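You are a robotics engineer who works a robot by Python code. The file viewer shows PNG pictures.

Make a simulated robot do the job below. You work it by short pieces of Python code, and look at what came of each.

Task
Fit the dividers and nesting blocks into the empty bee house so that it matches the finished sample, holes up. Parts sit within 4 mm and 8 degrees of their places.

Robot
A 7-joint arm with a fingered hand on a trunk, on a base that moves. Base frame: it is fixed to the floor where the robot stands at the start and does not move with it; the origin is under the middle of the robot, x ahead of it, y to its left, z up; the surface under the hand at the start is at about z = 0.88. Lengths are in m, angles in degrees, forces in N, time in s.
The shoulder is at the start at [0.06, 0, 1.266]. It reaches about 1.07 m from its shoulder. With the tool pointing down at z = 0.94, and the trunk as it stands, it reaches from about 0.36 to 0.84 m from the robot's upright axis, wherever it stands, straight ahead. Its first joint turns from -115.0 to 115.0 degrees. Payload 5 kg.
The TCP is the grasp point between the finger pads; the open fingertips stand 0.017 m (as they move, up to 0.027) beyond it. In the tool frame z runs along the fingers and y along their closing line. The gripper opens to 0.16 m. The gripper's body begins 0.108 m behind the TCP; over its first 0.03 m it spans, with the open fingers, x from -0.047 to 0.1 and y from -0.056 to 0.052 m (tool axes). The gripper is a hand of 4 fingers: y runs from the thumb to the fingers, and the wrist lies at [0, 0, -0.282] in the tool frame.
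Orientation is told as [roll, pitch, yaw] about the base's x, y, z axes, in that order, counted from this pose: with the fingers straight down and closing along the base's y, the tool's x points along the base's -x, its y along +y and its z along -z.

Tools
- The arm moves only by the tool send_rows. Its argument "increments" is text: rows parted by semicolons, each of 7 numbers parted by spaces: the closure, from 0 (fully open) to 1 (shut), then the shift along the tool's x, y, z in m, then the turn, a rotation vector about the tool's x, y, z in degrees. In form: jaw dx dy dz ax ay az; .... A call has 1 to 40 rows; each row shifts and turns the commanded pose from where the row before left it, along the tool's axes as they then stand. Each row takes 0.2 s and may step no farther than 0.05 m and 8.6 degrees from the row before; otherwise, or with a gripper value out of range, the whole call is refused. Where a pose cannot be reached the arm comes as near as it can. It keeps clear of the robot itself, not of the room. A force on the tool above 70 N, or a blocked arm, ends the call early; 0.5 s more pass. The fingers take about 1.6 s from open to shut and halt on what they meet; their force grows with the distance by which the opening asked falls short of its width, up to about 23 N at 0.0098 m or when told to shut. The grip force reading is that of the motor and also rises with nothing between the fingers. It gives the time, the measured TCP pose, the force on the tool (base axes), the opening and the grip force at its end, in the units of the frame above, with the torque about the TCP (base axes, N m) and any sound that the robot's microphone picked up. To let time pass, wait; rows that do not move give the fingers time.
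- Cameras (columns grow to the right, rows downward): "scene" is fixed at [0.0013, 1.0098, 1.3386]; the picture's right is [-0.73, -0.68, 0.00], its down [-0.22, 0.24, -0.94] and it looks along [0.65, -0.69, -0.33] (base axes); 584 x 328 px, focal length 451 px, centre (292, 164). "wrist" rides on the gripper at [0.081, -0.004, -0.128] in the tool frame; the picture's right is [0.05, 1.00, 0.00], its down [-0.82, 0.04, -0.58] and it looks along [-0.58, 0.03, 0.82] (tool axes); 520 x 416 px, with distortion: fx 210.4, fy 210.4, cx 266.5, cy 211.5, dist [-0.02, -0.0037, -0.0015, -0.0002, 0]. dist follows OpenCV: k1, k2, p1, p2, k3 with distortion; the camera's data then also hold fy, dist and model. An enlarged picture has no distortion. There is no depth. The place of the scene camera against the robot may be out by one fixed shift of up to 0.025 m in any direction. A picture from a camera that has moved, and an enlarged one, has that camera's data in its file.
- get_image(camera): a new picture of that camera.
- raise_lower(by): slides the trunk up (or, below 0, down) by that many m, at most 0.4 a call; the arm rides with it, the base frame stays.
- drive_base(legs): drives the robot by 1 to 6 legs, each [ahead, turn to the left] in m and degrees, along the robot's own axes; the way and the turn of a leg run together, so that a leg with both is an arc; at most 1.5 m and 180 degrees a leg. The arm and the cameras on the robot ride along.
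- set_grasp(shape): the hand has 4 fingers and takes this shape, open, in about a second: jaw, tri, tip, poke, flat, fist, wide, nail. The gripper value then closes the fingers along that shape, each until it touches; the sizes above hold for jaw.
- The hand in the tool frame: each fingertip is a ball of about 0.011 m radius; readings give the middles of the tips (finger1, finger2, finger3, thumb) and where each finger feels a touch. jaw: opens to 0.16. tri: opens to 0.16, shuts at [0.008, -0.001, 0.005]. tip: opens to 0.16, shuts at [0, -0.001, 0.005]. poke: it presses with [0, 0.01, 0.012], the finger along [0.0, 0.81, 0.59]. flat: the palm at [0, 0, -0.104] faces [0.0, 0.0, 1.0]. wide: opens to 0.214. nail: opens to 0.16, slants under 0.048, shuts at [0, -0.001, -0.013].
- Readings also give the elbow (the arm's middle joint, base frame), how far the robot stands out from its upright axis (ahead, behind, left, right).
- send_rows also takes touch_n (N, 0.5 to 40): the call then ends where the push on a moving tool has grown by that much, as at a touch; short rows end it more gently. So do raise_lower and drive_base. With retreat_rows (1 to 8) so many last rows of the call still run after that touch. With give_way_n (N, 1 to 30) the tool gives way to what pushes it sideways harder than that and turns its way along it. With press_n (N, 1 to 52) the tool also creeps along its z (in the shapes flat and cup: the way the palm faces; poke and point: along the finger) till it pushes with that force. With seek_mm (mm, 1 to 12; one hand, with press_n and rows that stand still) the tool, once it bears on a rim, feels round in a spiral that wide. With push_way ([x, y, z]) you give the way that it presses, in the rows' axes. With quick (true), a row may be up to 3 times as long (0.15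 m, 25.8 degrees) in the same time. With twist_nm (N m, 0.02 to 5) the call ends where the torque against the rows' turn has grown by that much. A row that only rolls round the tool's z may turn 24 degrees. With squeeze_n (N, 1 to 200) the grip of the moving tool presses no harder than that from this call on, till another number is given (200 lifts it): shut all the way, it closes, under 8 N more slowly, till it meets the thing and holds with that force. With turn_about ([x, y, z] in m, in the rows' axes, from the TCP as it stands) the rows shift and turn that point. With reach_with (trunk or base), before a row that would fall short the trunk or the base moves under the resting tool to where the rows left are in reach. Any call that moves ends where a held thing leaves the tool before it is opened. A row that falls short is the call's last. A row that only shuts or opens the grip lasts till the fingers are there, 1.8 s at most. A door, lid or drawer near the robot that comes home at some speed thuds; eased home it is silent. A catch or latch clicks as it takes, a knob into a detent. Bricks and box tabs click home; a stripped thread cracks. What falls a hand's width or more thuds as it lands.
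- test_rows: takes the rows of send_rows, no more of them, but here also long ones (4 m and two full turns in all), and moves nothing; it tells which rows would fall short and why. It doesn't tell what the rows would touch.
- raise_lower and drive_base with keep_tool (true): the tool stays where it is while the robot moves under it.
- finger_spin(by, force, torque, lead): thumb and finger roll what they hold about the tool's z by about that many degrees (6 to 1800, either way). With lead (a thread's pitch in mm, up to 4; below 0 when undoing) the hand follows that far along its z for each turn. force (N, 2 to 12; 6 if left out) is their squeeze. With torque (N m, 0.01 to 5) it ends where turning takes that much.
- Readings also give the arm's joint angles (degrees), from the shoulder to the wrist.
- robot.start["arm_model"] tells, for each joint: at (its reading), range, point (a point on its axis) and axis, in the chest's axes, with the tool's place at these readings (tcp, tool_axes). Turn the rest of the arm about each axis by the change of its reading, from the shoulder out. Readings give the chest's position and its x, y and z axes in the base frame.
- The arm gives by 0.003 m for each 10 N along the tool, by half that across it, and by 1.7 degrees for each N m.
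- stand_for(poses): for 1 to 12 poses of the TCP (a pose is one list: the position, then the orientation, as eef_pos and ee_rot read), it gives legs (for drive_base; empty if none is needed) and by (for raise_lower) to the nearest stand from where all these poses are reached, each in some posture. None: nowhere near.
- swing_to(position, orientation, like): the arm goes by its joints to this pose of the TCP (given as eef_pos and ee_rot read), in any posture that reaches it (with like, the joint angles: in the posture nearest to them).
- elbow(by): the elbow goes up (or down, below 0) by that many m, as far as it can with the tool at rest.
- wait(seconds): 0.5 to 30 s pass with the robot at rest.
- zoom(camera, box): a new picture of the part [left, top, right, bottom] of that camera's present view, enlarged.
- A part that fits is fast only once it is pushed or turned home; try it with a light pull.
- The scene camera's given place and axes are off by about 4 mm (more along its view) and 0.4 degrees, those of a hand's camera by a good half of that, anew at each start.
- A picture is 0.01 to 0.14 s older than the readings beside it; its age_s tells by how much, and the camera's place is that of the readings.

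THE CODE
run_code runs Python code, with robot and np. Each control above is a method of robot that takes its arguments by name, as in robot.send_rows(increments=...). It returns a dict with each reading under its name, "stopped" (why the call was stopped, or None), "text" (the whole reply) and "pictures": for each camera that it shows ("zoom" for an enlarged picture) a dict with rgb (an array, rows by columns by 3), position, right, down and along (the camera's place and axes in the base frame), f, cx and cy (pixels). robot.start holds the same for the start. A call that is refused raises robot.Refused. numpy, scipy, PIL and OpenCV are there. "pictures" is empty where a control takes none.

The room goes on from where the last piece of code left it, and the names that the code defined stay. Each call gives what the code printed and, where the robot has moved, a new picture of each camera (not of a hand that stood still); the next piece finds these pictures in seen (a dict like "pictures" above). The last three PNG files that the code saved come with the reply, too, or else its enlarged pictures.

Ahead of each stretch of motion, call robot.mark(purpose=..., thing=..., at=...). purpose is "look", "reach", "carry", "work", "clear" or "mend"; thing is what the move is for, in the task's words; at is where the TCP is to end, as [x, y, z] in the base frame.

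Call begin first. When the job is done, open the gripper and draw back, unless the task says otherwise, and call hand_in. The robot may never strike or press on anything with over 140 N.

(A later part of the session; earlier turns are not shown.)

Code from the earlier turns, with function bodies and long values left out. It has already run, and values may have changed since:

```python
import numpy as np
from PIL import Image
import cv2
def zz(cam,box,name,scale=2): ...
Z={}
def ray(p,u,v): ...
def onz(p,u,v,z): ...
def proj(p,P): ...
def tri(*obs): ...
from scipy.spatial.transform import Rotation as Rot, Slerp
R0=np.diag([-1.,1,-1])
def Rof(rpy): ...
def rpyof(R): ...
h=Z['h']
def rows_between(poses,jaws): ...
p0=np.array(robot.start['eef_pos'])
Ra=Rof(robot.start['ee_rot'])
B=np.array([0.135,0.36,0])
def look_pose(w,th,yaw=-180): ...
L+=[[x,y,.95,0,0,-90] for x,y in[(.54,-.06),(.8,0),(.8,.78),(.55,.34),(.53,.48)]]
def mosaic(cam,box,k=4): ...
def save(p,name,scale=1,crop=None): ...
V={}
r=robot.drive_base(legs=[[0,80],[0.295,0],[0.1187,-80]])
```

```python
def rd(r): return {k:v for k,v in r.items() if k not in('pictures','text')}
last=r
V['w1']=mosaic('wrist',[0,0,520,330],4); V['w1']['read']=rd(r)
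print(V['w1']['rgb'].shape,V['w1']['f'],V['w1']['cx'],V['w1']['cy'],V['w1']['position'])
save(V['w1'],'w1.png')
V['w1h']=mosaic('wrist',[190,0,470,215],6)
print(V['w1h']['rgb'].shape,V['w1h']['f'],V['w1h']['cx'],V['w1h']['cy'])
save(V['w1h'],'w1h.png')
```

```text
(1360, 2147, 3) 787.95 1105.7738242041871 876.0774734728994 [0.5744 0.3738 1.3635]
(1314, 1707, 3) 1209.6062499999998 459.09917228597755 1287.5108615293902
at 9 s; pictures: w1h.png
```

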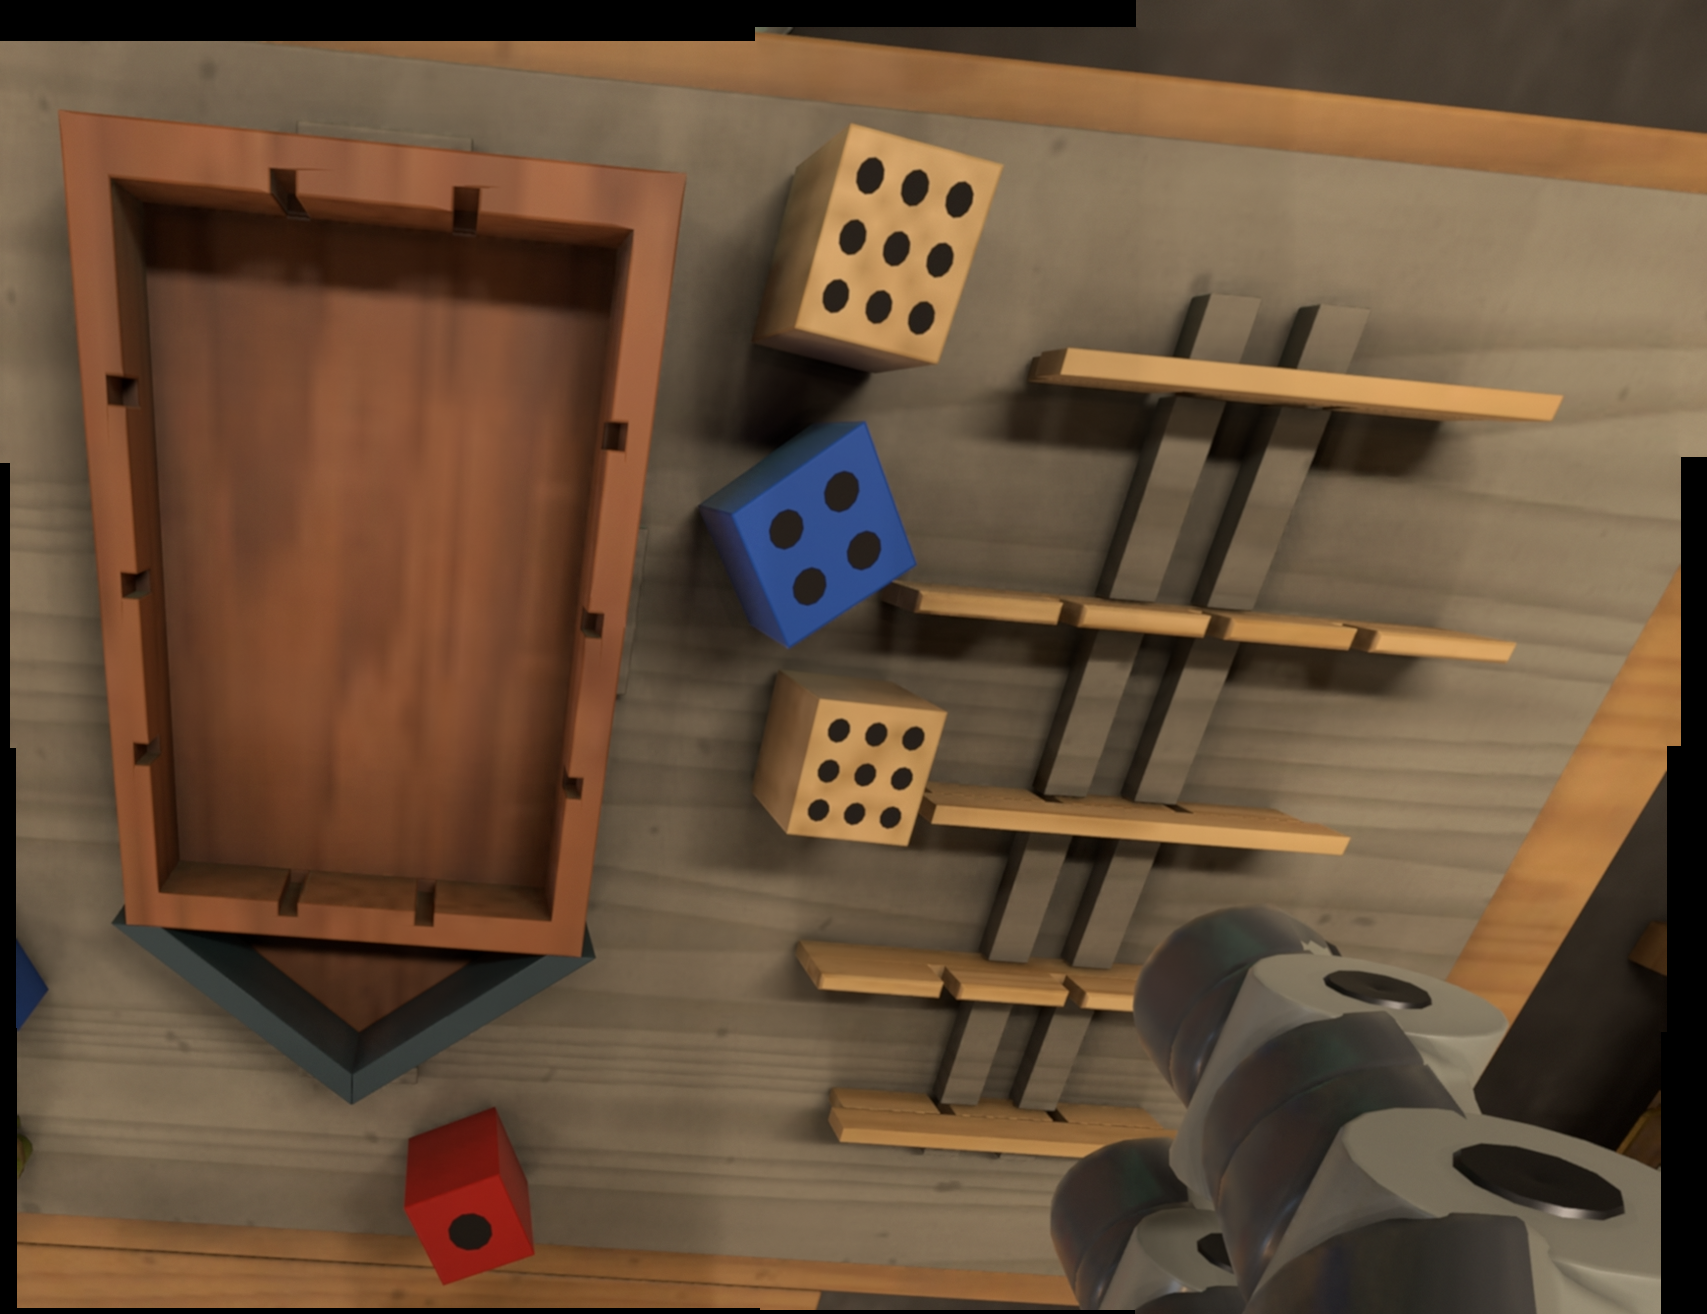

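View /workdir/runs/start0/w1.png

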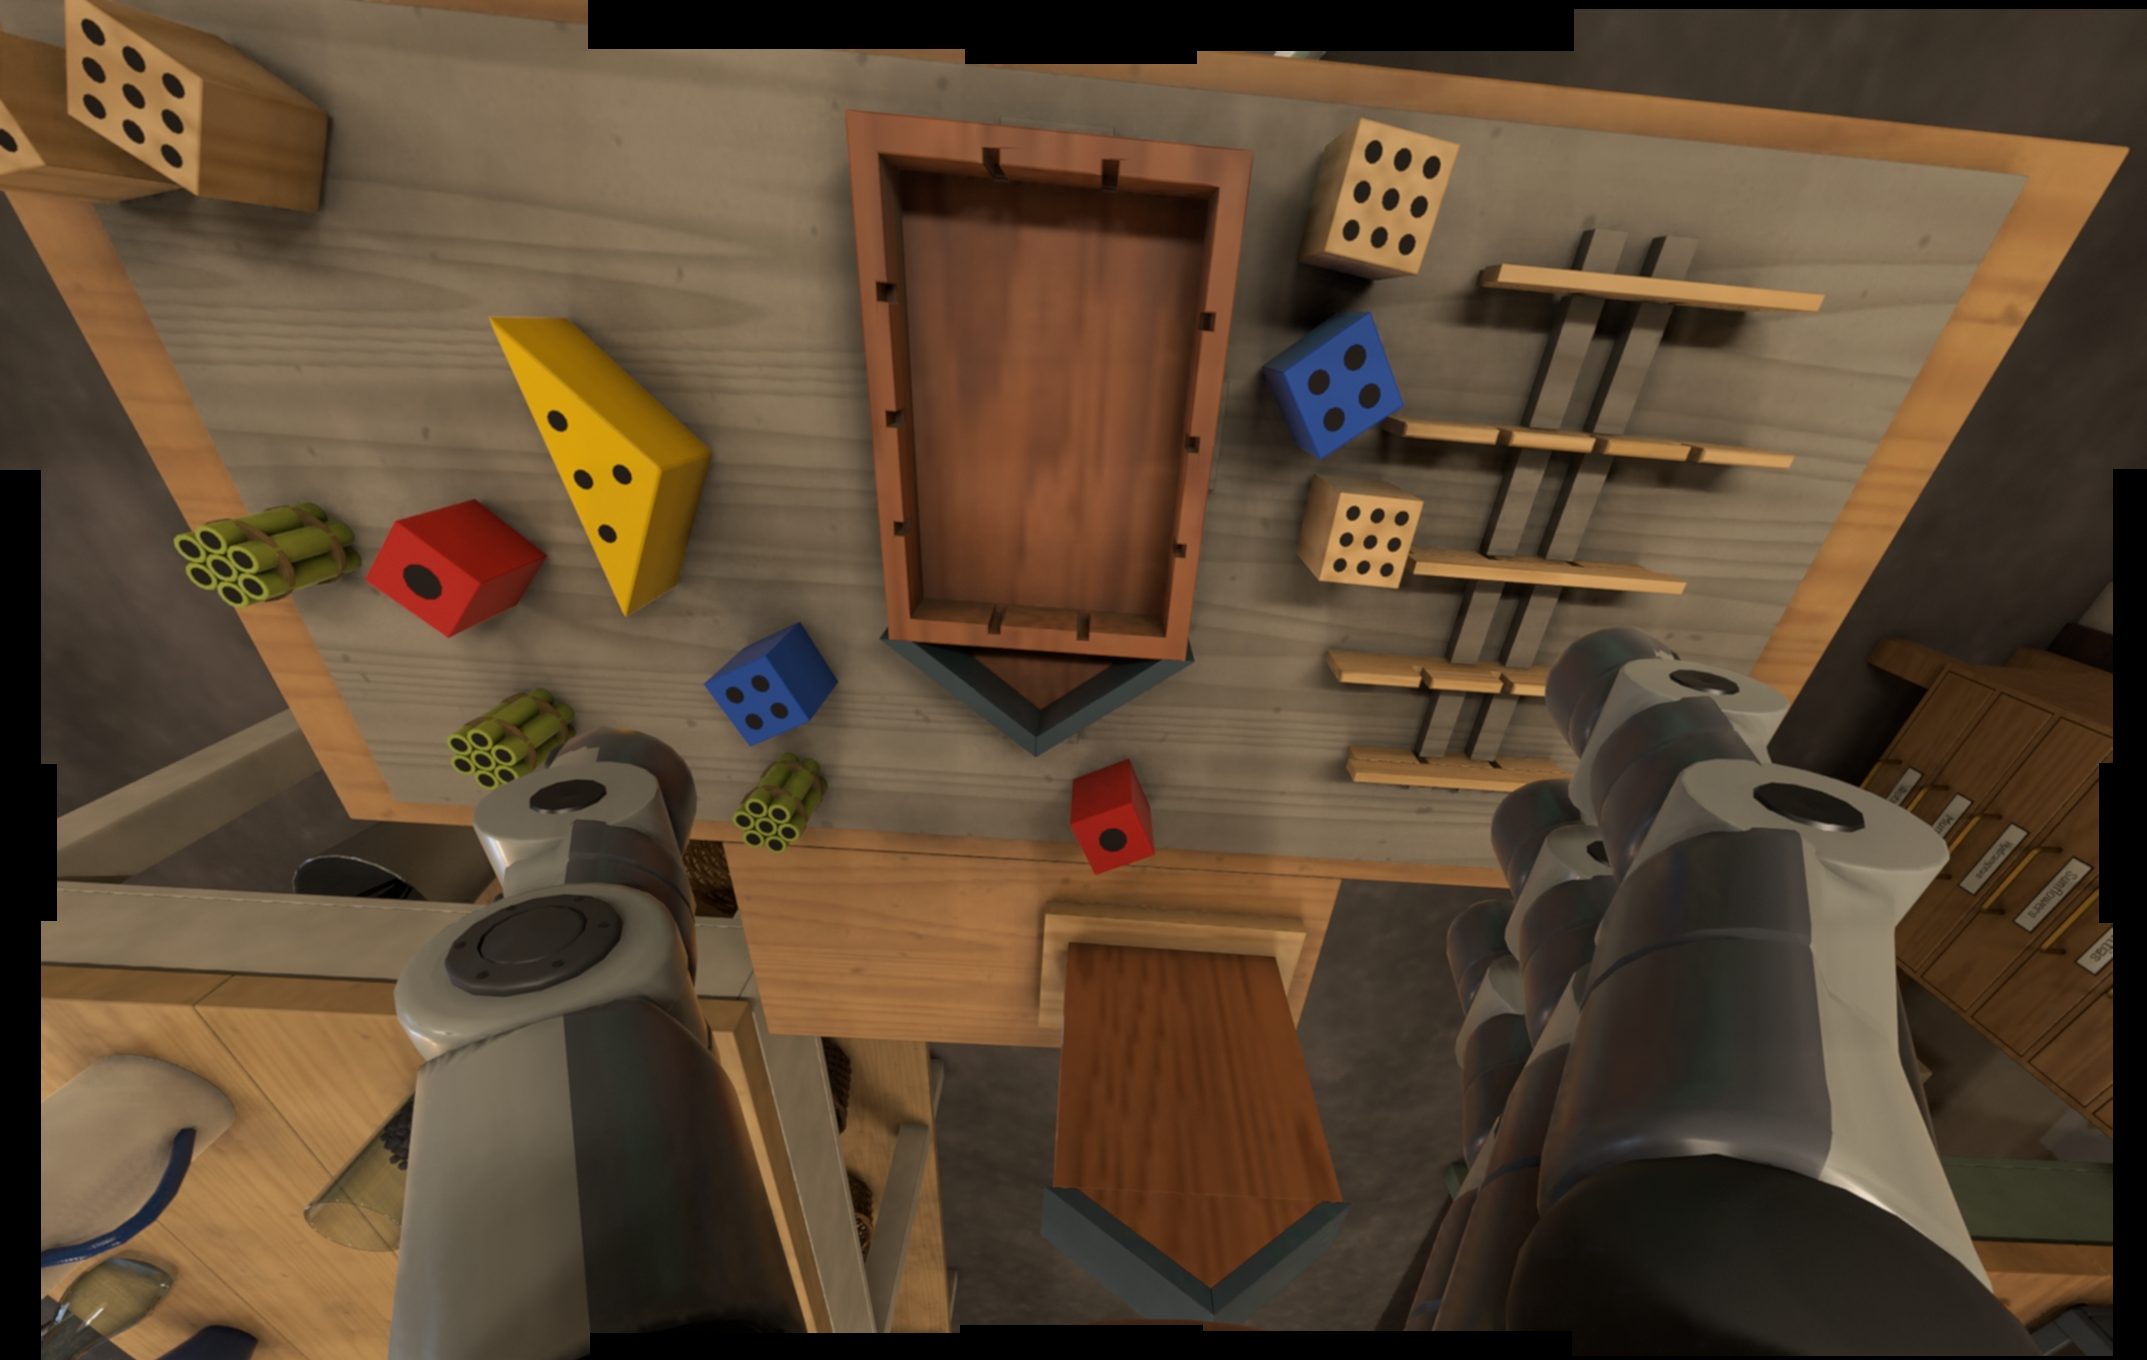

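```python
from scipy import ndimage as ndi
from scipy.optimize import least_squares
def hole(p,u,v,rad=30):
    im=p['rgb'].astype(float).max(2)
    u0,v0=int(round(u)),int(round(v)); x0,y0=max(0,u0-rad),max(0,v0-rad)
    sub=im[y0:v0+rad+1,x0:u0+rad+1]
    dark=np.median(im[v0-1:v0+2,u0-1:u0+2])
    thr=dark+25
    for _ in range(2):
        lab,n=ndi.label(sub<thr); m=lab==lab[v0-y0,u0-x0]
        ring=ndi.binary_dilation(m,iterations=4)&~ndi.binary_dilation(m,iterations=2)
        bright=np.median(sub[ring]); thr=(dark+bright)/2
    md=ndi.binary_dilation(m,iterations=2)
    w=np.clip((bright-sub)/(bright-dark),0,1); w=np.clip((w-.2)/.6,0,1)*md
    yy,xx=np.mgrid[0:sub.shape[0],0:sub.shape[1]]
    return (float((w*xx).sum()/w.sum()+x0),float((w*yy).sum()/w.sum()+y0))
OBS={}  # name -> {view:(u,v,sigma)}
def add(name,view,u,v,h=False,s=None):
    if h: u,v=hole(V[view],u,v)
    OBS.setdefault(name,{})[view]=(u,v,s or (0.4 if h else 1.2))
Hs={'woodA':{'w0':(145,257),'s0':(1558,338)},'woodB':{'w0':(296,248),'w1':(133,96),'s0':(1514,372)},
'redA':{'w0':(336,554),'w1':(422,581),'s0':(1265,329)},'redB':{'w1':(1112,839),'w1h':(470,1231),'s0':(740,419)},
'Y0':{'w0':(510,444),'w1':(557,421),'s0':(1279,386)},'Y1':{'w0':(509,482),'w1':(583,479),'s0':(1246,379)},'Y2':{'w0':(508,519),'w1':(607,533),'s0':(1213,373)},'Y3':{'w0':(543,479),'w1':(622,474),'s0':(1233,387)},
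'blueA0':{'w0':(553,628),'w1':(734,695)},'blueA1':{'w0':(580,619),'w1':(760,683)},'blueA2':{'w0':(586,638),'w1':(779,710)},'blueA3':{'w0':(559,646),'w1':(753,721)},
'woodC':{'w0':(1262,286),'w1h':(896,248),'s0':(1009,620)},'woodD':{'w0':(1158,505),'w1h':(865,775),'s0':(789,562)},
'blueB0':{'w0':(1187,389),'w1h':(841,491),'s0':(930,589)},'blueB1':{'w0':(1151,406),'w1h':(786,529),'s0':(937,575)},'blueB2':{'w0':(1151,430),'w1h':(809,586),'s0':(903,573)},'blueB3':{'w0':(1187,413),'w1h':(864,550),'s0':(896,587)},
'greenA':{'w0':(176,548),'w1':(222,567)},'greenB':{'w0':(314,678),'w1':(483,759)},'greenC':{'w0':(528,722),'w1':(765,826)}}
for n,o in Hs.items():
    for vv,(u,v) in o.items():
        add(n,vv,u,v,h=True)
        if np.hypot(OBS[n][vv][0]-u,OBS[n][vv][1]-v)>2: print('moved',n,vv,(u,v),OBS[n][vv])
Cs={'H_nr':{'w0':(828,230),'w1h':(59,110),'s0':(1303,519)},'H_nl':{'w0':(1145,247),'w1h':(686,173),'s0':(1110,617)},
'H_fl':{'w1h':(583,956),'s0':(823,504)},'H_fr':{'w1h':(126,923),'s0':(1027,430)},
'Hi_nr':{'w0':(841,257),'w1h':(110,177),'s0':(1273,519)},'Hi_nl':{'w0':(1106,272),'w1h':(634,229),'s0':(1107,602)},
'Hi_fl':{'w1h':(552,920),'s0':(855,503)},'Hi_fr':{'w1h':(159,891),'s0':(1024,439)},
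'H_apex':{'w1h':(352,1104),'s0':(853,438)},
'board_nr':{'w0':(111,119),'s0':(1635,438)},'board_fr':{'w0':(150,685),'w1':(392,801)},
'S_apex':{'w1':(1213,1313),'s0':(503,45)},'S_bl':{'w1':(1275,957),'s0':(428,513)},'S_br':{'w1':(1069,942),'s0':(652,443)}}
for n,o in Cs.items():
    for vv,(u,v) in o.items(): add(n,vv,u,v)
for n,o in OBS.items():
    ws=[(V[k],u,v) for k,(u,v,s) in o.items() if k!='s0']
    if len({k[:2] for k in o if k!='s0'})>1:
        X,e_=tri(*ws); print(n,X,np.round(e_,4))
```

```text
moved woodA w0 (145, 257) (148.59158275238832, 256.0537309579138, 0.4)
moved woodA s0 (1558, 338) (1562.050288540808, 339.1453009068425, 0.4)
moved woodC s0 (1009, 620) (1009.2345246437749, 623.4743050689092, 0.4)
numpy/_core/fromnumeric.py:3860: RuntimeWarning: Mean of empty slice.
  return _methods._mean(a, axis=axis, dtype=dtype,
numpy/_core/_methods.py:144: RuntimeWarning: invalid value encountered in scalar divide
  ret = ret.dtype.type(ret / rcount)
woodB [0.5337 0.0062 0.9557] [0.0008 0.0008]
redA [0.707  0.0393 0.9563] [0.0006 0.0006]
Y0 [0.6303 0.1292 0.9553] [0.0007 0.0007]
Y1 [0.6538 0.1336 0.9553] [0.0006 0.0006]
Y2 [0.6773 0.1379 0.9554] [0.0006 0.0006]
Y3 [0.6504 0.1522 0.9552] [0.0006 0.0006]
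blueA0 [0.7566 0.1833 0.9555] [0.0005 0.0005]
blueA1 [0.749  0.1984 0.9553] [0.0005 0.0005]
blueA2 [0.764  0.206  0.9554] [0.0005 0.0005]
blueA3 [0.7716 0.191  0.9555] [0.0005 0.0005]
woodC [0.5279 0.4832 0.9527] [0.0006 0.0006]
woodD [nan nan nan] [nan nan]
blueB0 [0.5806 0.4824 0.9528] [0.0005 0.0005]
blueB1 [0.5907 0.4688 0.9529] [0.0005 0.0005]
blueB2 [0.6042 0.4789 0.9529] [0.0005 0.0005]
blueB3 [0.5941 0.4925 0.9528] [0.0005 0.0005]
greenA [ 0.7073 -0.0567  0.957 ] [0.0006 0.0006]
greenB [0.8068 0.032  0.9568] [0.0004 0.0004]
greenC [0.8407 0.1857 0.9558] [0.0004 0.0004]
H_nr [0.5156 0.2667 0.939 ] [0.0007 0.0007]
H_nl [0.5155 0.4283 0.9378] [0.0006 0.0006]
Hi_nr [0.5276 0.2785 0.9392] [0.0008 0.0008]
Hi_nl [0.5277 0.4164 0.9381] [0.0009 0.0009]
board_fr [ 0.8758 -0.0903  0.8971] [0.0008 0.0008]
at 9 s; pictures: none, as the robot has not moved
```

```python
del OBS['woodD']['w0'], OBS['woodA']['s0'], OBS['woodC']['s0']
add('woodA','w0',145,257,s=1.5)
CAL={'hr':np.zeros(3),'ht':np.zeros(3),'sr':np.zeros(3),'st':np.zeros(3),'v':{}}
def axes(p): 
    A=np.c_[p['right'],p['down'],p['along']].astype(float); U,_,Vt=np.linalg.svd(A); return U@Vt
def corr(p,name=None,scene=False,cal=None):
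    cal=cal or CAL
    A=axes(p); o=np.array(p['position'],float)
    if scene: A2=A@Rot.from_rotvec(cal['sr']).as_matrix(); o2=o+cal['st']
    else: A2=A@Rot.from_rotvec(cal['hr']).as_matrix(); o2=o+A@cal['ht']
    if name in cal['v']:
        dv=cal['v'][name]; A2=Rot.from_rotvec(dv[:3]).as_matrix()@A2; o2=o2+dv[3:]
    q=dict(p); q.update(position=o2,right=A2[:,0],down=A2[:,1],along=A2[:,2]); return q
def grp(k): return V[k].get('grp',k)
V['w1h']['grp']='w1'
def C(k,cal=None): return corr(V[k],grp(k),k[0]=='s',cal)
def bundle(flat=(),verbose=True):
    names=[n for n,o in OBS.items() if len({grp(k) for k in o})>1]
    gs=sorted({grp(k) for n in names for k in OBS[n] if k[0]!='s'})
    X0=np.array([tri(*[(C(k),u,v) for k,(u,v,s) in OBS[n].items()])[0] for n in names])
    byv={}
    for i,n in enumerate(names):
        for k,o in OBS[n].items(): byv.setdefault(k,[]).append((i,*o))
    byv={k:np.array(v) for k,v in byv.items()}
    def unpack(x):
        cal={'hr':x[0:3],'ht':x[3:6],'sr':x[6:9],'st':x[9:12],'v':{g:x[12+6*i:18+6*i] for i,g in enumerate(gs)}}
        return cal,x[12+6*len(gs):].reshape(-1,3)
    def res(x):
        cal,X=unpack(x); r=[cal['hr']/np.radians(.3),cal['ht']/.0025,cal['sr']/np.radians(.5),cal['st']/.015]
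        for g in gs: r+= [cal['v'][g][:3]/np.radians(.06),cal['v'][g][3:]/.0005]
        for k,a in byv.items(): r.append(((proj(C(k,cal),X[a[:,0].astype(int)])-a[:,1:3])/a[:,3:4]).ravel())
        for fl in flat:
            zs=X[[names.index(n) for n in fl if n in names],2]; r.append((zs-zs.mean())/.0002)
        return np.concatenate(r)
    x0=np.r_[np.zeros(12+6*len(gs)),X0.ravel()]
    s=least_squares(res,x0,loss='soft_l1',f_scale=2,x_scale=.001)
    cal,X=unpack(s.x); CAL.update(cal)
    cov=np.linalg.inv(s.jac.T@s.jac); sd=np.sqrt(np.diag(cov))
    if verbose:
        print('hr',np.degrees(cal['hr']),'+-',np.degrees(sd[:3]),'ht',cal['ht']*1e3,'+-',sd[3:6]*1e3,'\nsr',np.degrees(cal['sr']),'st',cal['st']*1e3)
        for g in gs: print(g,np.degrees(cal['v'][g][:3]),cal['v'][g][3:]*1e3)
        for k,a in byv.items():
            e=proj(C(k),X[a[:,0].astype(int)])-a[:,1:3]; print(k,'rms',np.sqrt((e**2).mean()).round(2),[(names[int(i)],ee.round(1).tolist()) for i,ee in zip(a[:,0],e) if np.hypot(*ee)>2.5])
    return dict(zip(names,X))
FL=[[n for n in OBS if n[:3] in('woo','red','blu','Y0','Y1','Y2','Y3')],[n for n in OBS if n[:2] in('H_','Hi') and n!='H_apex']]
PT=bundle(FL)
for n,X in PT.items(): print(n,X)
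```

```text
hr [ 0.2714  0.3297 -0.0318] +- [0.0829 0.089  0.1013] ht [-0.2348  0.0798 -0.2327] +- [2.4756 2.4698 2.4736] 
sr [0.2882 0.131  0.3467] st [ 1.3315  8.5323 -8.8329]
w0 [-0.0148  0.0117 -0.0433] [-0.022   0.0228 -0.1306]
w1 [ 0.0234 -0.0009  0.0529] [ 0.0206 -0.0319  0.1403]
w0 rms 0.4 []
w1 rms 0.26 []
s0 rms 0.82 [('H_fr', [-3.6, -1.9])]
w1h rms 0.49 []
woodB [0.5326 0.0075 0.954 ]
redA [0.7061 0.0415 0.954 ]
redB [0.8326 0.3996 0.954 ]
Y0 [0.6288 0.1313 0.954 ]
Y1 [0.6523 0.1357 0.954 ]
Y2 [0.6758 0.1401 0.954 ]
Y3 [0.6488 0.1543 0.954 ]
blueA0 [0.755  0.1859 0.954 ]
blueA1 [0.7472 0.201  0.954 ]
blueA2 [0.7623 0.2087 0.954 ]
blueA3 [0.77   0.1936 0.954 ]
woodC [0.5248 0.4846 0.954 ]
woodD [0.6511 0.5111 0.954 ]
blueB0 [0.5775 0.4841 0.954 ]
blueB1 [0.5876 0.4706 0.954 ]
blueB2 [0.6011 0.4807 0.954 ]
blueB3 [0.591  0.4943 0.9539]
greenA [ 0.707  -0.0549  0.9538]
greenB [0.8062 0.0345 0.9538]
greenC [0.8392 0.1886 0.9538]
H_nr [0.5134 0.2684 0.94  ]
H_nl [0.5126 0.4293 0.9401]
H_fl [0.7216 0.431  0.9401]
H_fr [0.7219 0.2687 0.94  ]
Hi_nr [0.5252 0.2802 0.94  ]
Hi_nl [0.5247 0.4176 0.9401]
Hi_fl [0.7095 0.4183 0.9401]
Hi_fr [0.71   0.2812 0.94  ]
H_apex [0.7869 0.3503 0.9399]
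board_nr [ 0.4898 -0.0886  0.8918]
board_fr [ 0.8759 -0.0879  0.8929]
S_apex [0.9621 0.4567 1.1723]
S_bl [0.9652 0.5376 0.8988]
S_br [0.9613 0.3772 0.8995]
at 9 s; pictures: none, as the robot has not moved
```

```python
from scipy.interpolate import PchipInterpolator, CubicSpline
def cur(r=None):
    r=r or last
    return np.array(r['eef_pos'],float),Rof(r['ee_rot'])
def Rt(yaw,tx=0,ty=0):   # yaw first, then tilts about base x and y
    return Rot.from_euler('xy',[tx,ty],degrees=True).as_matrix()@Rof([0,0,yaw])
def smooth(n):
    t=np.linspace(0,1,2001); a=min(0.5,2.0/n)
    v=np.minimum(1,np.minimum(t,1-t)/a*0.8+0.2); s=np.cumsum(v); s=(s-s[0])/(s[-1]-s[0])
    return np.interp(np.linspace(0,1,n+1),t,s)
def plan(wps,step=0.04,ang=8.0):
    """wps: rows of [x,y,z,yaw,tx,ty,jaw]; returns dense list along a smooth curve"""
    W=np.array(wps,float)
    seg=np.maximum(np.linalg.norm(np.diff(W[:,:3],axis=0),axis=1)/step,np.linalg.norm(np.diff(W[:,3:6],axis=0),axis=1)/ang)+1e-6
    u=np.r_[0,np.cumsum(seg)]; F=PchipInterpolator(u,W,axis=0)
    uu=np.linspace(0,u[-1],2000); D=F(uu)
    c=np.r_[0,np.cumsum(np.maximum(np.linalg.norm(np.diff(D[:,:3],axis=0),axis=1)/step,np.linalg.norm(np.diff(D[:,3:6],axis=0),axis=1)/ang)+1e-9)]
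    n=max(1,int(np.ceil(c[-1])))
    while True:
        s=smooth(n)*c[-1]
        if np.diff(s).max()<=1.03 : break
        n+=1
    return F(np.interp(s,c,uu))
def torows(D,start=None):
    poses=[(d[:3],Rt(*d[3:6])) for d in D]
    if start is not None: poses[0]=start
    return rows_between(poses,np.clip(D[1:,6],0,1))
p,R=look_pose([.951,.45,1.385],38)
p0,Ra=cur()
LOOK=np.r_[p,-180,0,-38,0]
D=plan([np.r_[p0,1.3,0,0,0],[0.86,0.42,1.27,-115,0,-12,0],[1.04,0.445,1.245,-170,0,-31,0],LOOK])
print(len(D),LOOK)
for d_ in D:
    R_=Rt(*d_[3:6]); tips=d_[:3]+np.array([[.03,.091,.006],[-.03,.091,.006],[0,-.093,.004]])@R_.T
    print(d_[:6].round(3),'wrist',(d_[:3]-.282*R_[:,2]).round(3),'low',tips[:,2].min().round(3))
rows=torows(D,cur())
print(robot.test_rows(increments=rows)['text'])
```

```text
27 [   1.1246    0.45      1.1628 -180.        0.      -38.        0.    ]
[0.656 0.38  1.236 1.3   0.    0.   ] wrist [0.656 0.38  1.518] low 1.23
[ 0.659  0.381  1.238 -1.99   0.    -0.012] wrist [0.659 0.381 1.52 ] low 1.232
[ 0.666  0.383  1.243 -8.549  0.    -0.11 ] wrist [0.665 0.383 1.525] low 1.237
[  0.674   0.386   1.248 -16.718   0.     -0.362] wrist [0.673 0.386 1.53 ] low 1.242
[  0.685   0.388   1.252 -24.882   0.     -0.752] wrist [0.681 0.388 1.534] low 1.246
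[  0.696   0.391   1.256 -33.038   0.     -1.274] wrist [0.69  0.391 1.538] low 1.25
[  0.708   0.393   1.259 -41.186   0.     -1.918] wrist [0.699 0.393 1.541] low 1.253
[  0.722   0.396   1.262 -49.324   0.     -2.677] wrist [0.709 0.396 1.544] low 1.255
[  0.736   0.399   1.264 -57.451   0.     -3.543] wrist [0.719 0.399 1.546] low 1.255
[  0.752   0.401   1.266 -65.567   0.     -4.506] wrist [0.73  0.401 1.547] low 1.255
[  0.768   0.404   1.267 -73.672   0.     -5.559] wrist [0.74  0.404 1.548] low 1.255
[  0.785   0.407   1.268 -81.766   0.     -6.691] wrist [0.752 0.407 1.549] low 1.254
[  0.802   0.41    1.269 -89.85    0.     -7.895] wrist [0.763 0.41  1.548] low 1.252
[  0.82    0.413   1.27  -97.925   0.     -9.16 ] wrist [0.775 0.413 1.548] low 1.251
[   0.839    0.416    1.27  -105.991    0.     -10.477] wrist [0.788 0.416 1.547] low 1.25
[   0.858    0.42     1.27  -114.05     0.     -11.837] wrist [0.8   0.42  1.546] low 1.249
[   0.877    0.423    1.27  -122.063    0.     -13.438] wrist [0.812 0.423 1.544] low 1.247
[   0.898    0.426    1.268 -129.976    0.     -15.48 ] wrist [0.822 0.426 1.54 ] low 1.246
[   0.919    0.43     1.266 -137.799    0.     -17.846] wrist [0.833 0.43  1.535] low 1.244
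[   0.942    0.433    1.264 -145.537    0.     -20.477] wrist [0.844 0.433 1.528] low 1.242
[   0.968    0.437    1.26  -153.186    0.     -23.354] wrist [0.856 0.437 1.519] low 1.24
[   0.996    0.441    1.255 -160.731    0.     -26.494] wrist [0.87  0.441 1.507] low 1.238
[   1.029    0.444    1.248 -168.117    0.     -29.992] wrist [0.888 0.444 1.492] low 1.235
[   1.065    0.447    1.23  -173.813    0.     -33.238] wrist [0.911 0.447 1.466] low 1.214
[   1.093    0.449    1.2   -177.206    0.     -35.552] wrist [0.929 0.449 1.43 ] low 1.181
[   1.114    0.45     1.175 -179.179    0.     -37.192] wrist [0.944 0.45  1.4  ] low 1.153
[   1.125    0.45     1.163 -180.       0.     -38.   ] wrist [0.951 0.45  1.385] low 1.14
every row is in reach
fingertips at the last pose, as now bent (base frame): [[1.152, 0.359, 1.176], [1.128, 0.359, 1.158], [1.104, 0.359, 1.14], [1.127, 0.541, 1.159]]
at 9 s; pictures: scene, wrist
```

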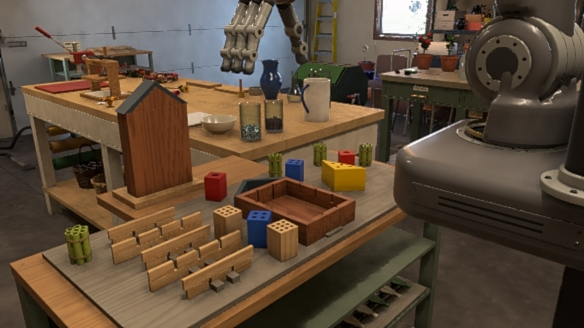

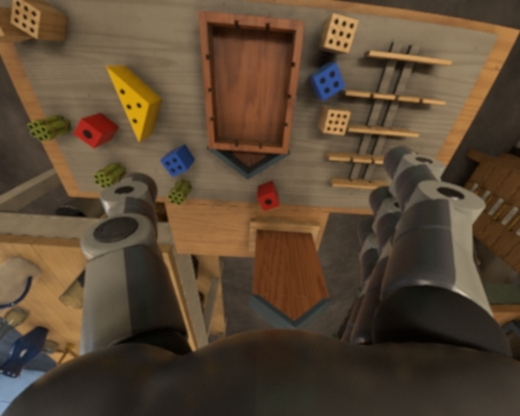

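```python
def brief(r):
    print('t',r['time'],'stop',r['stopped'],'pos',r['eef_pos'],'rot',r['ee_rot'],'F',r['ft_force'],'T',r['wrist_torque'],'w',r['gripper_width'],'gf',r['finger_force'],'q',r['joint angles'])
    for k in r:
        if k not in('pictures','text','time','stopped','eef_pos','ee_rot','ft_force','wrist_torque','gripper_width','finger_force','joint angles','shape','fingertips','elbow','trunk travel left (down, up)','robot x, y, heading','stands out','chest position','chest axes'): print('  ',k,r[k])
def snap(name,box,k=4,g=None):
    V[name]=mosaic('wrist',box,k); V[name]['read']=rd(last)
    if g: V[name]['grp']=g
    return V[name]
robot.mark(purpose='look',thing='front of the finished sample',at=[float(x) for x in LOOK[:3]])
last=robot.send_rows(increments=rows); brief(last)
snap('w2',[185,215,355,345],6); save(V['w2'],'w2.png')
```

```text
t 14.6 stop None pos [1.1233, 0.4489, 1.1626] rot [0.0, 37.7, 179.7] F [-0.2, 0.6, 0.5] T [0.0, -0.02, 0.03] w 0.1598 gf 0.1 q [-9.2, 65.6, -14.8, 31.8, -3.1, 53.5, 79.9]
   joints allow a turn about the tool's z of [100.0, -260.0]
at 15 s; pictures: scene, wrist, w2.png
```

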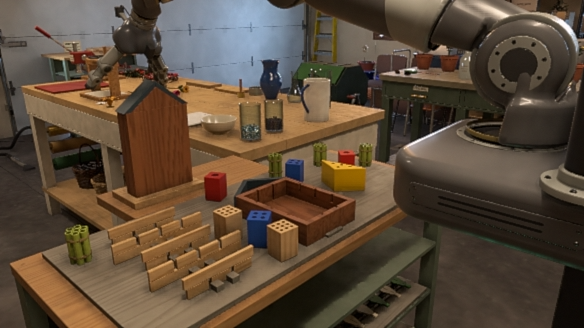

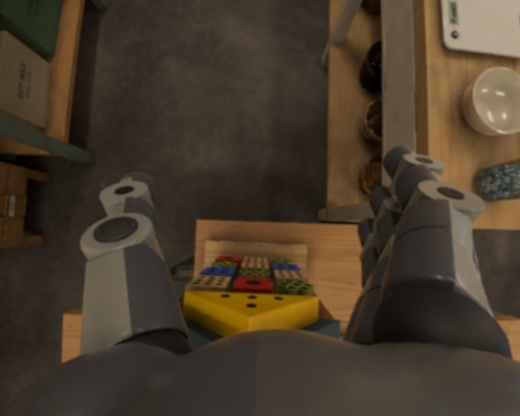

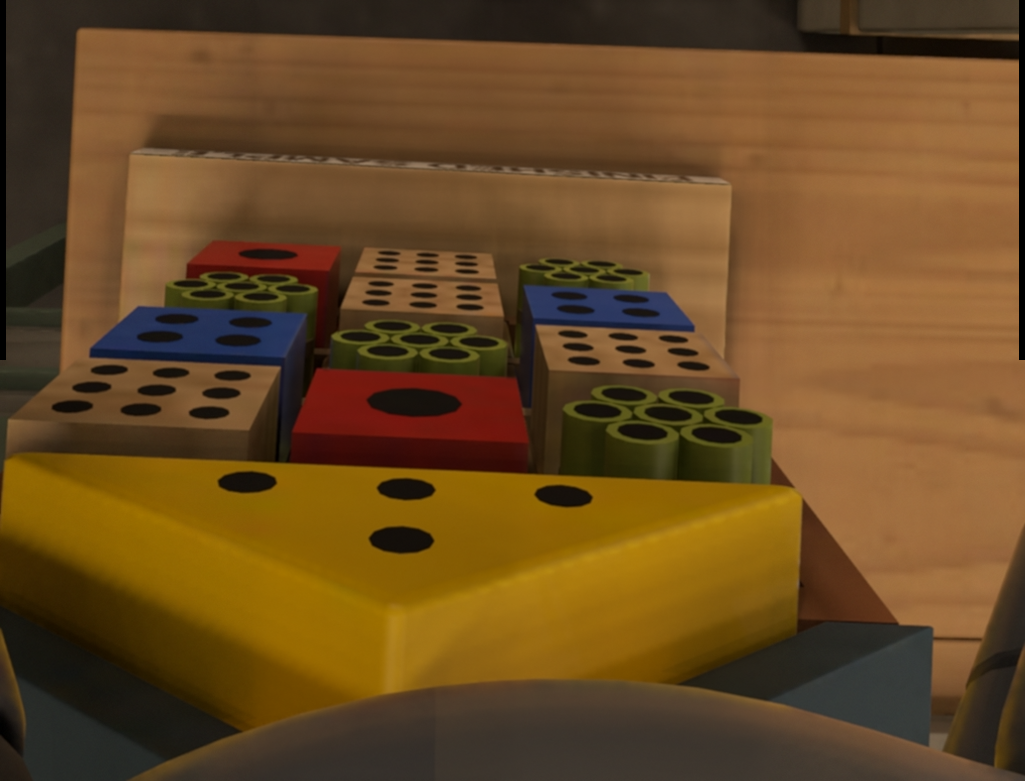

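```python
def ortho(p,origin,eu,ev,w,h,res):
    uu,vv=np.meshgrid(np.arange(int(w/res))*res,np.arange(int(h/res))*res)
    P=np.array(origin)+uu.reshape(-1,1)*np.array(eu)+vv.reshape(-1,1)*np.array(ev)
    q=proj(p,P).astype(np.float32)
    return cv2.remap(p['rgb'],q[:,0].reshape(uu.shape),q[:,1].reshape(uu.shape),cv2.INTER_CUBIC)
A=ortho(C('w2'),[1.03,0.36,1.18],[0,1,0],[0,0,-1],.2,.3,.0004)
Bh=ortho(C('w1h'),[0.80,0.45,0.94],[0,-1,0],[-1,0,0],.2,.3,.0004)
save(np.hstack([A,Bh]),'cmp.png')
w=C('w1h');s=C('s0')
for n,(a_,b_) in {'S1 -y':((1066,363),(890,702)),'S1 +y':((1558,408),(612,839)),'L1 -y':((921,602),(837,642)),'L1 +y':((1512,653),(473,803)),'S2 -y':((936,814),(717,619)),'S2 +y':((1346,846),(447,729)),'L2 -y':((821,981),(680,568)),'S3 -y':((843,1134),(574,548))}.items():
    print(n,tri((w,*a_),(s,*b_)))
save(V['s0'],'s0c.png',2.5,(430,600,930,930))
save(V['w1h'],'w1c.png',2,(860,320,1600,700))
```

```text
S1 -y (array([0.5421, 0.5452, 0.932 ]), [0.0009460250911970608, 0.0009460250911970805])
S1 +y (array([0.5414, 0.6914, 0.9323]), [0.0004788835940453952, 0.0004788835940453896])
L1 -y (array([0.6039, 0.5222, 0.9314]), [0.00040455420774984587, 0.00040455420774993623])
L1 +y (array([0.6034, 0.7147, 0.9327]), [6.654940942633093e-07, 6.654940942249797e-07])
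S2 -y (array([0.6657, 0.5461, 0.9316]), [0.0004118268072700591, 0.0004118268072697617])
S2 +y (array([0.6651, 0.6914, 0.9327]), [0.00022363688535162644, 0.00022363688535152545])
L2 -y (array([0.7278, 0.5222, 0.9311]), [0.00017492018752740174, 0.00017492018752716658])
S3 -y (array([0.7892, 0.5463, 0.932 ]), [3.3902994453333965e-05, 3.390299445311061e-05])
at 15 s; pictures: cmp.png, s0c.png, w1c.png
```

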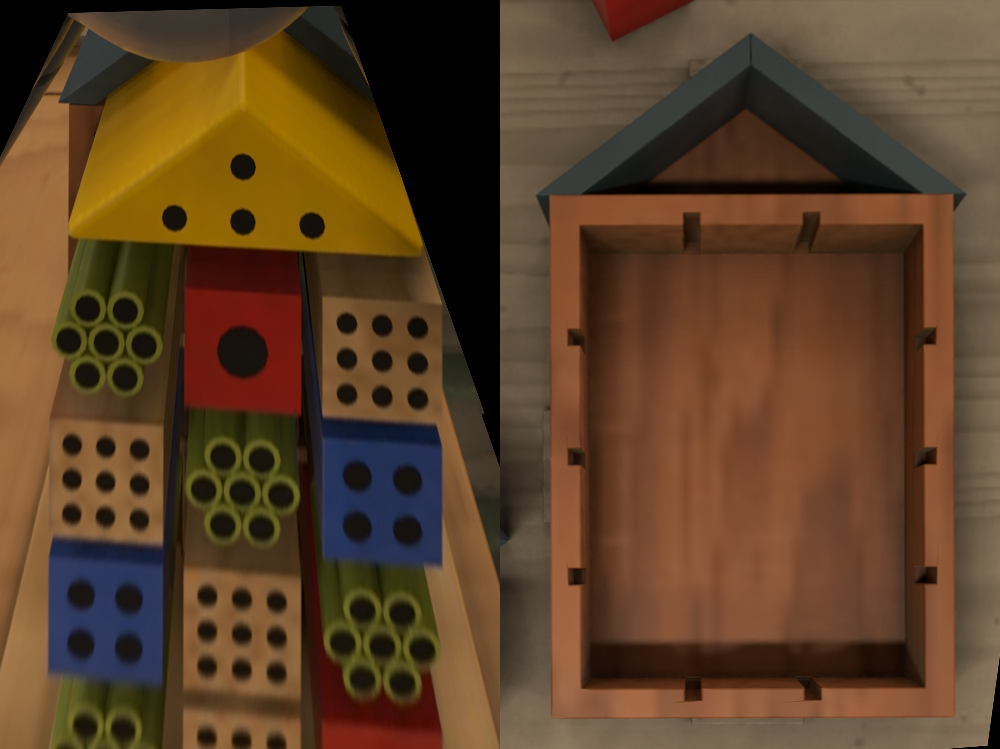

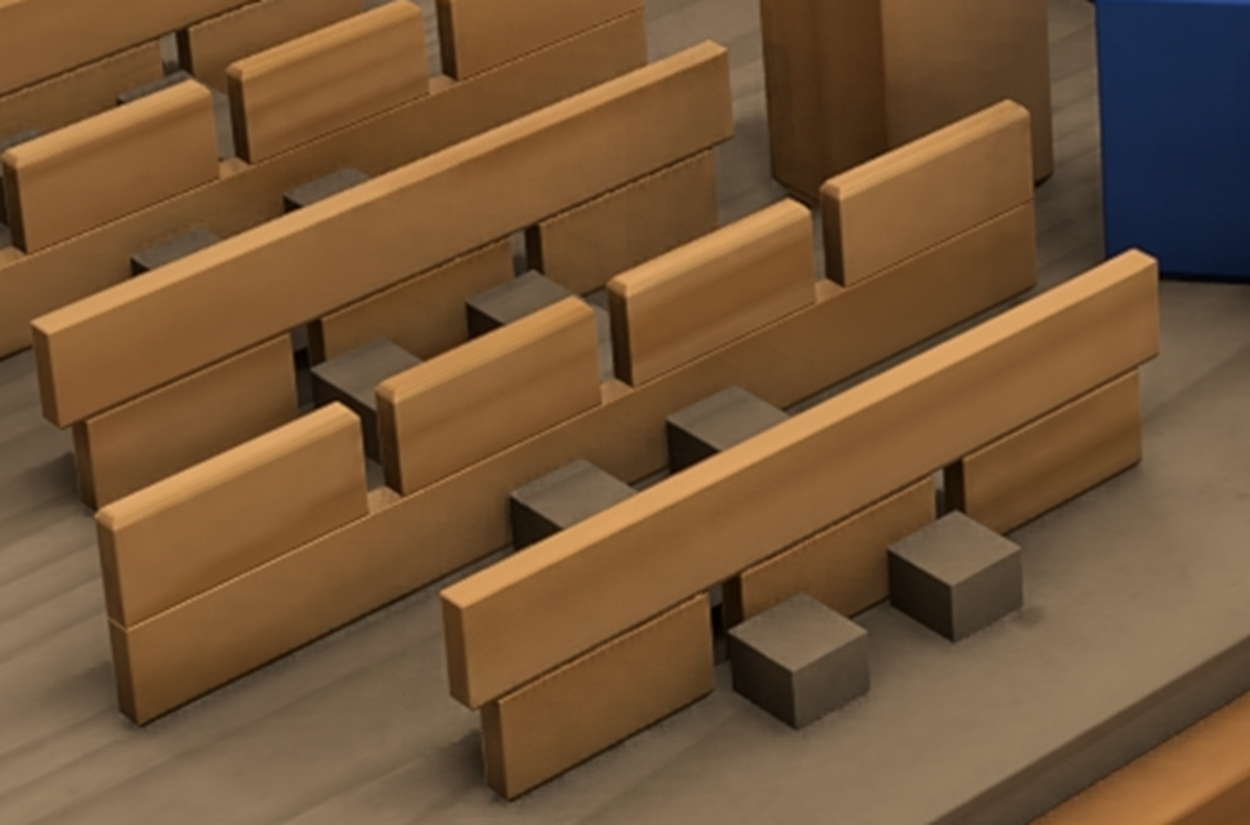

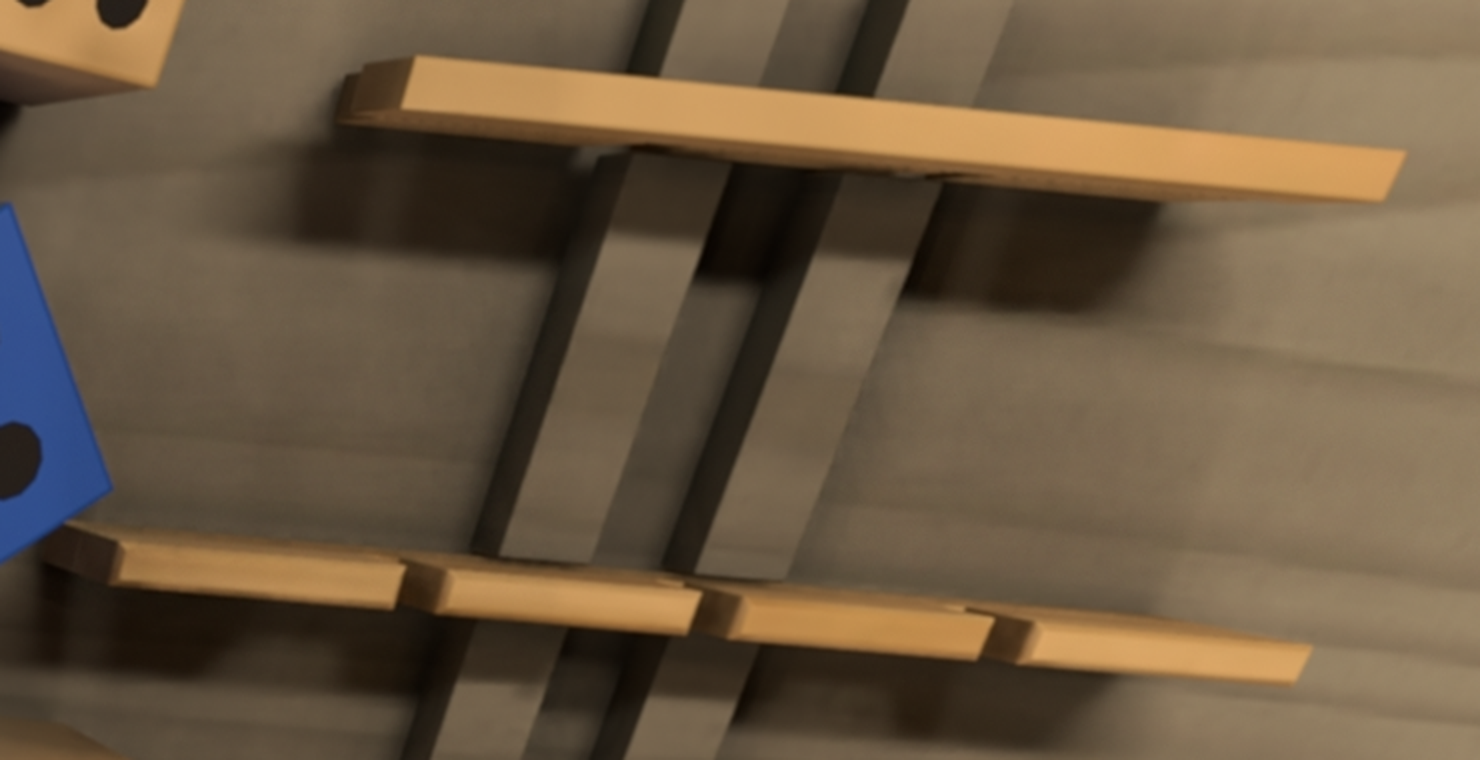

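```python
D=plan([LOOK,[1.04,0.45,1.245,-170,0,-31,0],[0.86,0.51,1.245,-137,0,-13,0],[0.67,0.595,1.14,-100,0,-1,0],[0.604,0.625,1.05,-90,0,0,0]])
for d_ in D:
    R_=Rt(*d_[3:6]); tips=d_[:3]+np.array([[.03,.091,.006],[-.03,.091,.006],[0,-.093,.004]])@R_.T
    print(d_[:6].round(3),'low',tips[:,2].min().round(3),'maxx',tips[:,0].max().round(3))
rows=torows(D,cur())
t=robot.test_rows(increments=rows)['text'];print(t)
if t.startswith('every'):
    robot.mark(purpose='reach',thing='first long divider',at=[0.604,0.627,0.93])
    last=robot.send_rows(increments=rows); brief(last)
    snap('w3',[0,0,520,335],4); save(V['w3'],'w3.png'); print(V['w3']['rgb'].shape)
```

```text
[   1.125    0.45     1.163 -180.       0.     -38.   ] low 1.14 maxx 1.152
[   1.116    0.45     1.176 -179.223    0.     -37.335] low 1.154 maxx 1.144
[   1.097    0.45     1.203 -177.3      0.     -35.873] low 1.183 maxx 1.128
[   1.069    0.45     1.233 -173.938    0.     -33.568] low 1.217 maxx 1.106
[   1.032    0.45     1.245 -168.802    0.     -30.233] low 1.232 maxx 1.075
[   0.992    0.458    1.245 -162.23     0.     -26.196] low 1.229 maxx 1.045
[   0.954    0.471    1.245 -155.187    0.     -22.11 ] low 1.227 maxx 1.017
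[   0.917    0.486    1.245 -148.031    0.     -18.22 ] low 1.226 maxx 0.989
[   0.88     0.502    1.245 -140.744    0.     -14.625] low 1.226 maxx 0.959
[   0.842    0.517    1.244 -133.496    0.     -11.595] low 1.226 maxx 0.928
[   0.805    0.533    1.234 -126.293    0.      -8.816] low 1.218 maxx 0.896
[   0.771    0.548    1.217 -119.415    0.      -6.325] low 1.204 maxx 0.866
[   0.74     0.563    1.197 -112.982    0.      -4.188] low 1.187 maxx 0.835
[   0.709    0.577    1.174 -107.046    0.      -2.462] low 1.166 maxx 0.805
[   0.68     0.59     1.149 -101.687    0.      -1.257] low 1.143 maxx 0.775
[  0.652   0.603   1.122 -97.109   0.     -0.633] low 1.117 maxx 0.746
[  0.629   0.614   1.091 -93.424   0.     -0.206] low 1.085 maxx 0.721
[  0.612   0.621   1.064 -91.03    0.     -0.025] low 1.058 maxx 0.703
[  0.604   0.625   1.05  -90.      0.     -0.   ] low 1.044 maxx 0.695
every row is in reach
fingertips at the last pose, as now bent (base frame): [[0.695, 0.653, 1.041], [0.695, 0.623, 1.041], [0.695, 0.593, 1.041], [0.513, 0.622, 1.042]]
t 18.6 stop None pos [0.6036, 0.6227, 1.0458] rot [0.1, 0.0, -89.8] F [-0.3, 0.0, 0.1] T [0.01, 0.0, 0.04] w 0.1598 gf 0.1 q [-26.9, 25.0, 4.7, 114.3, -15.5, 47.4, 22.2]
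   joints allow a turn about the tool's z of [250.0, -220.0]
(1380, 2146, 3)
at 19 s; pictures: scene, wrist
```

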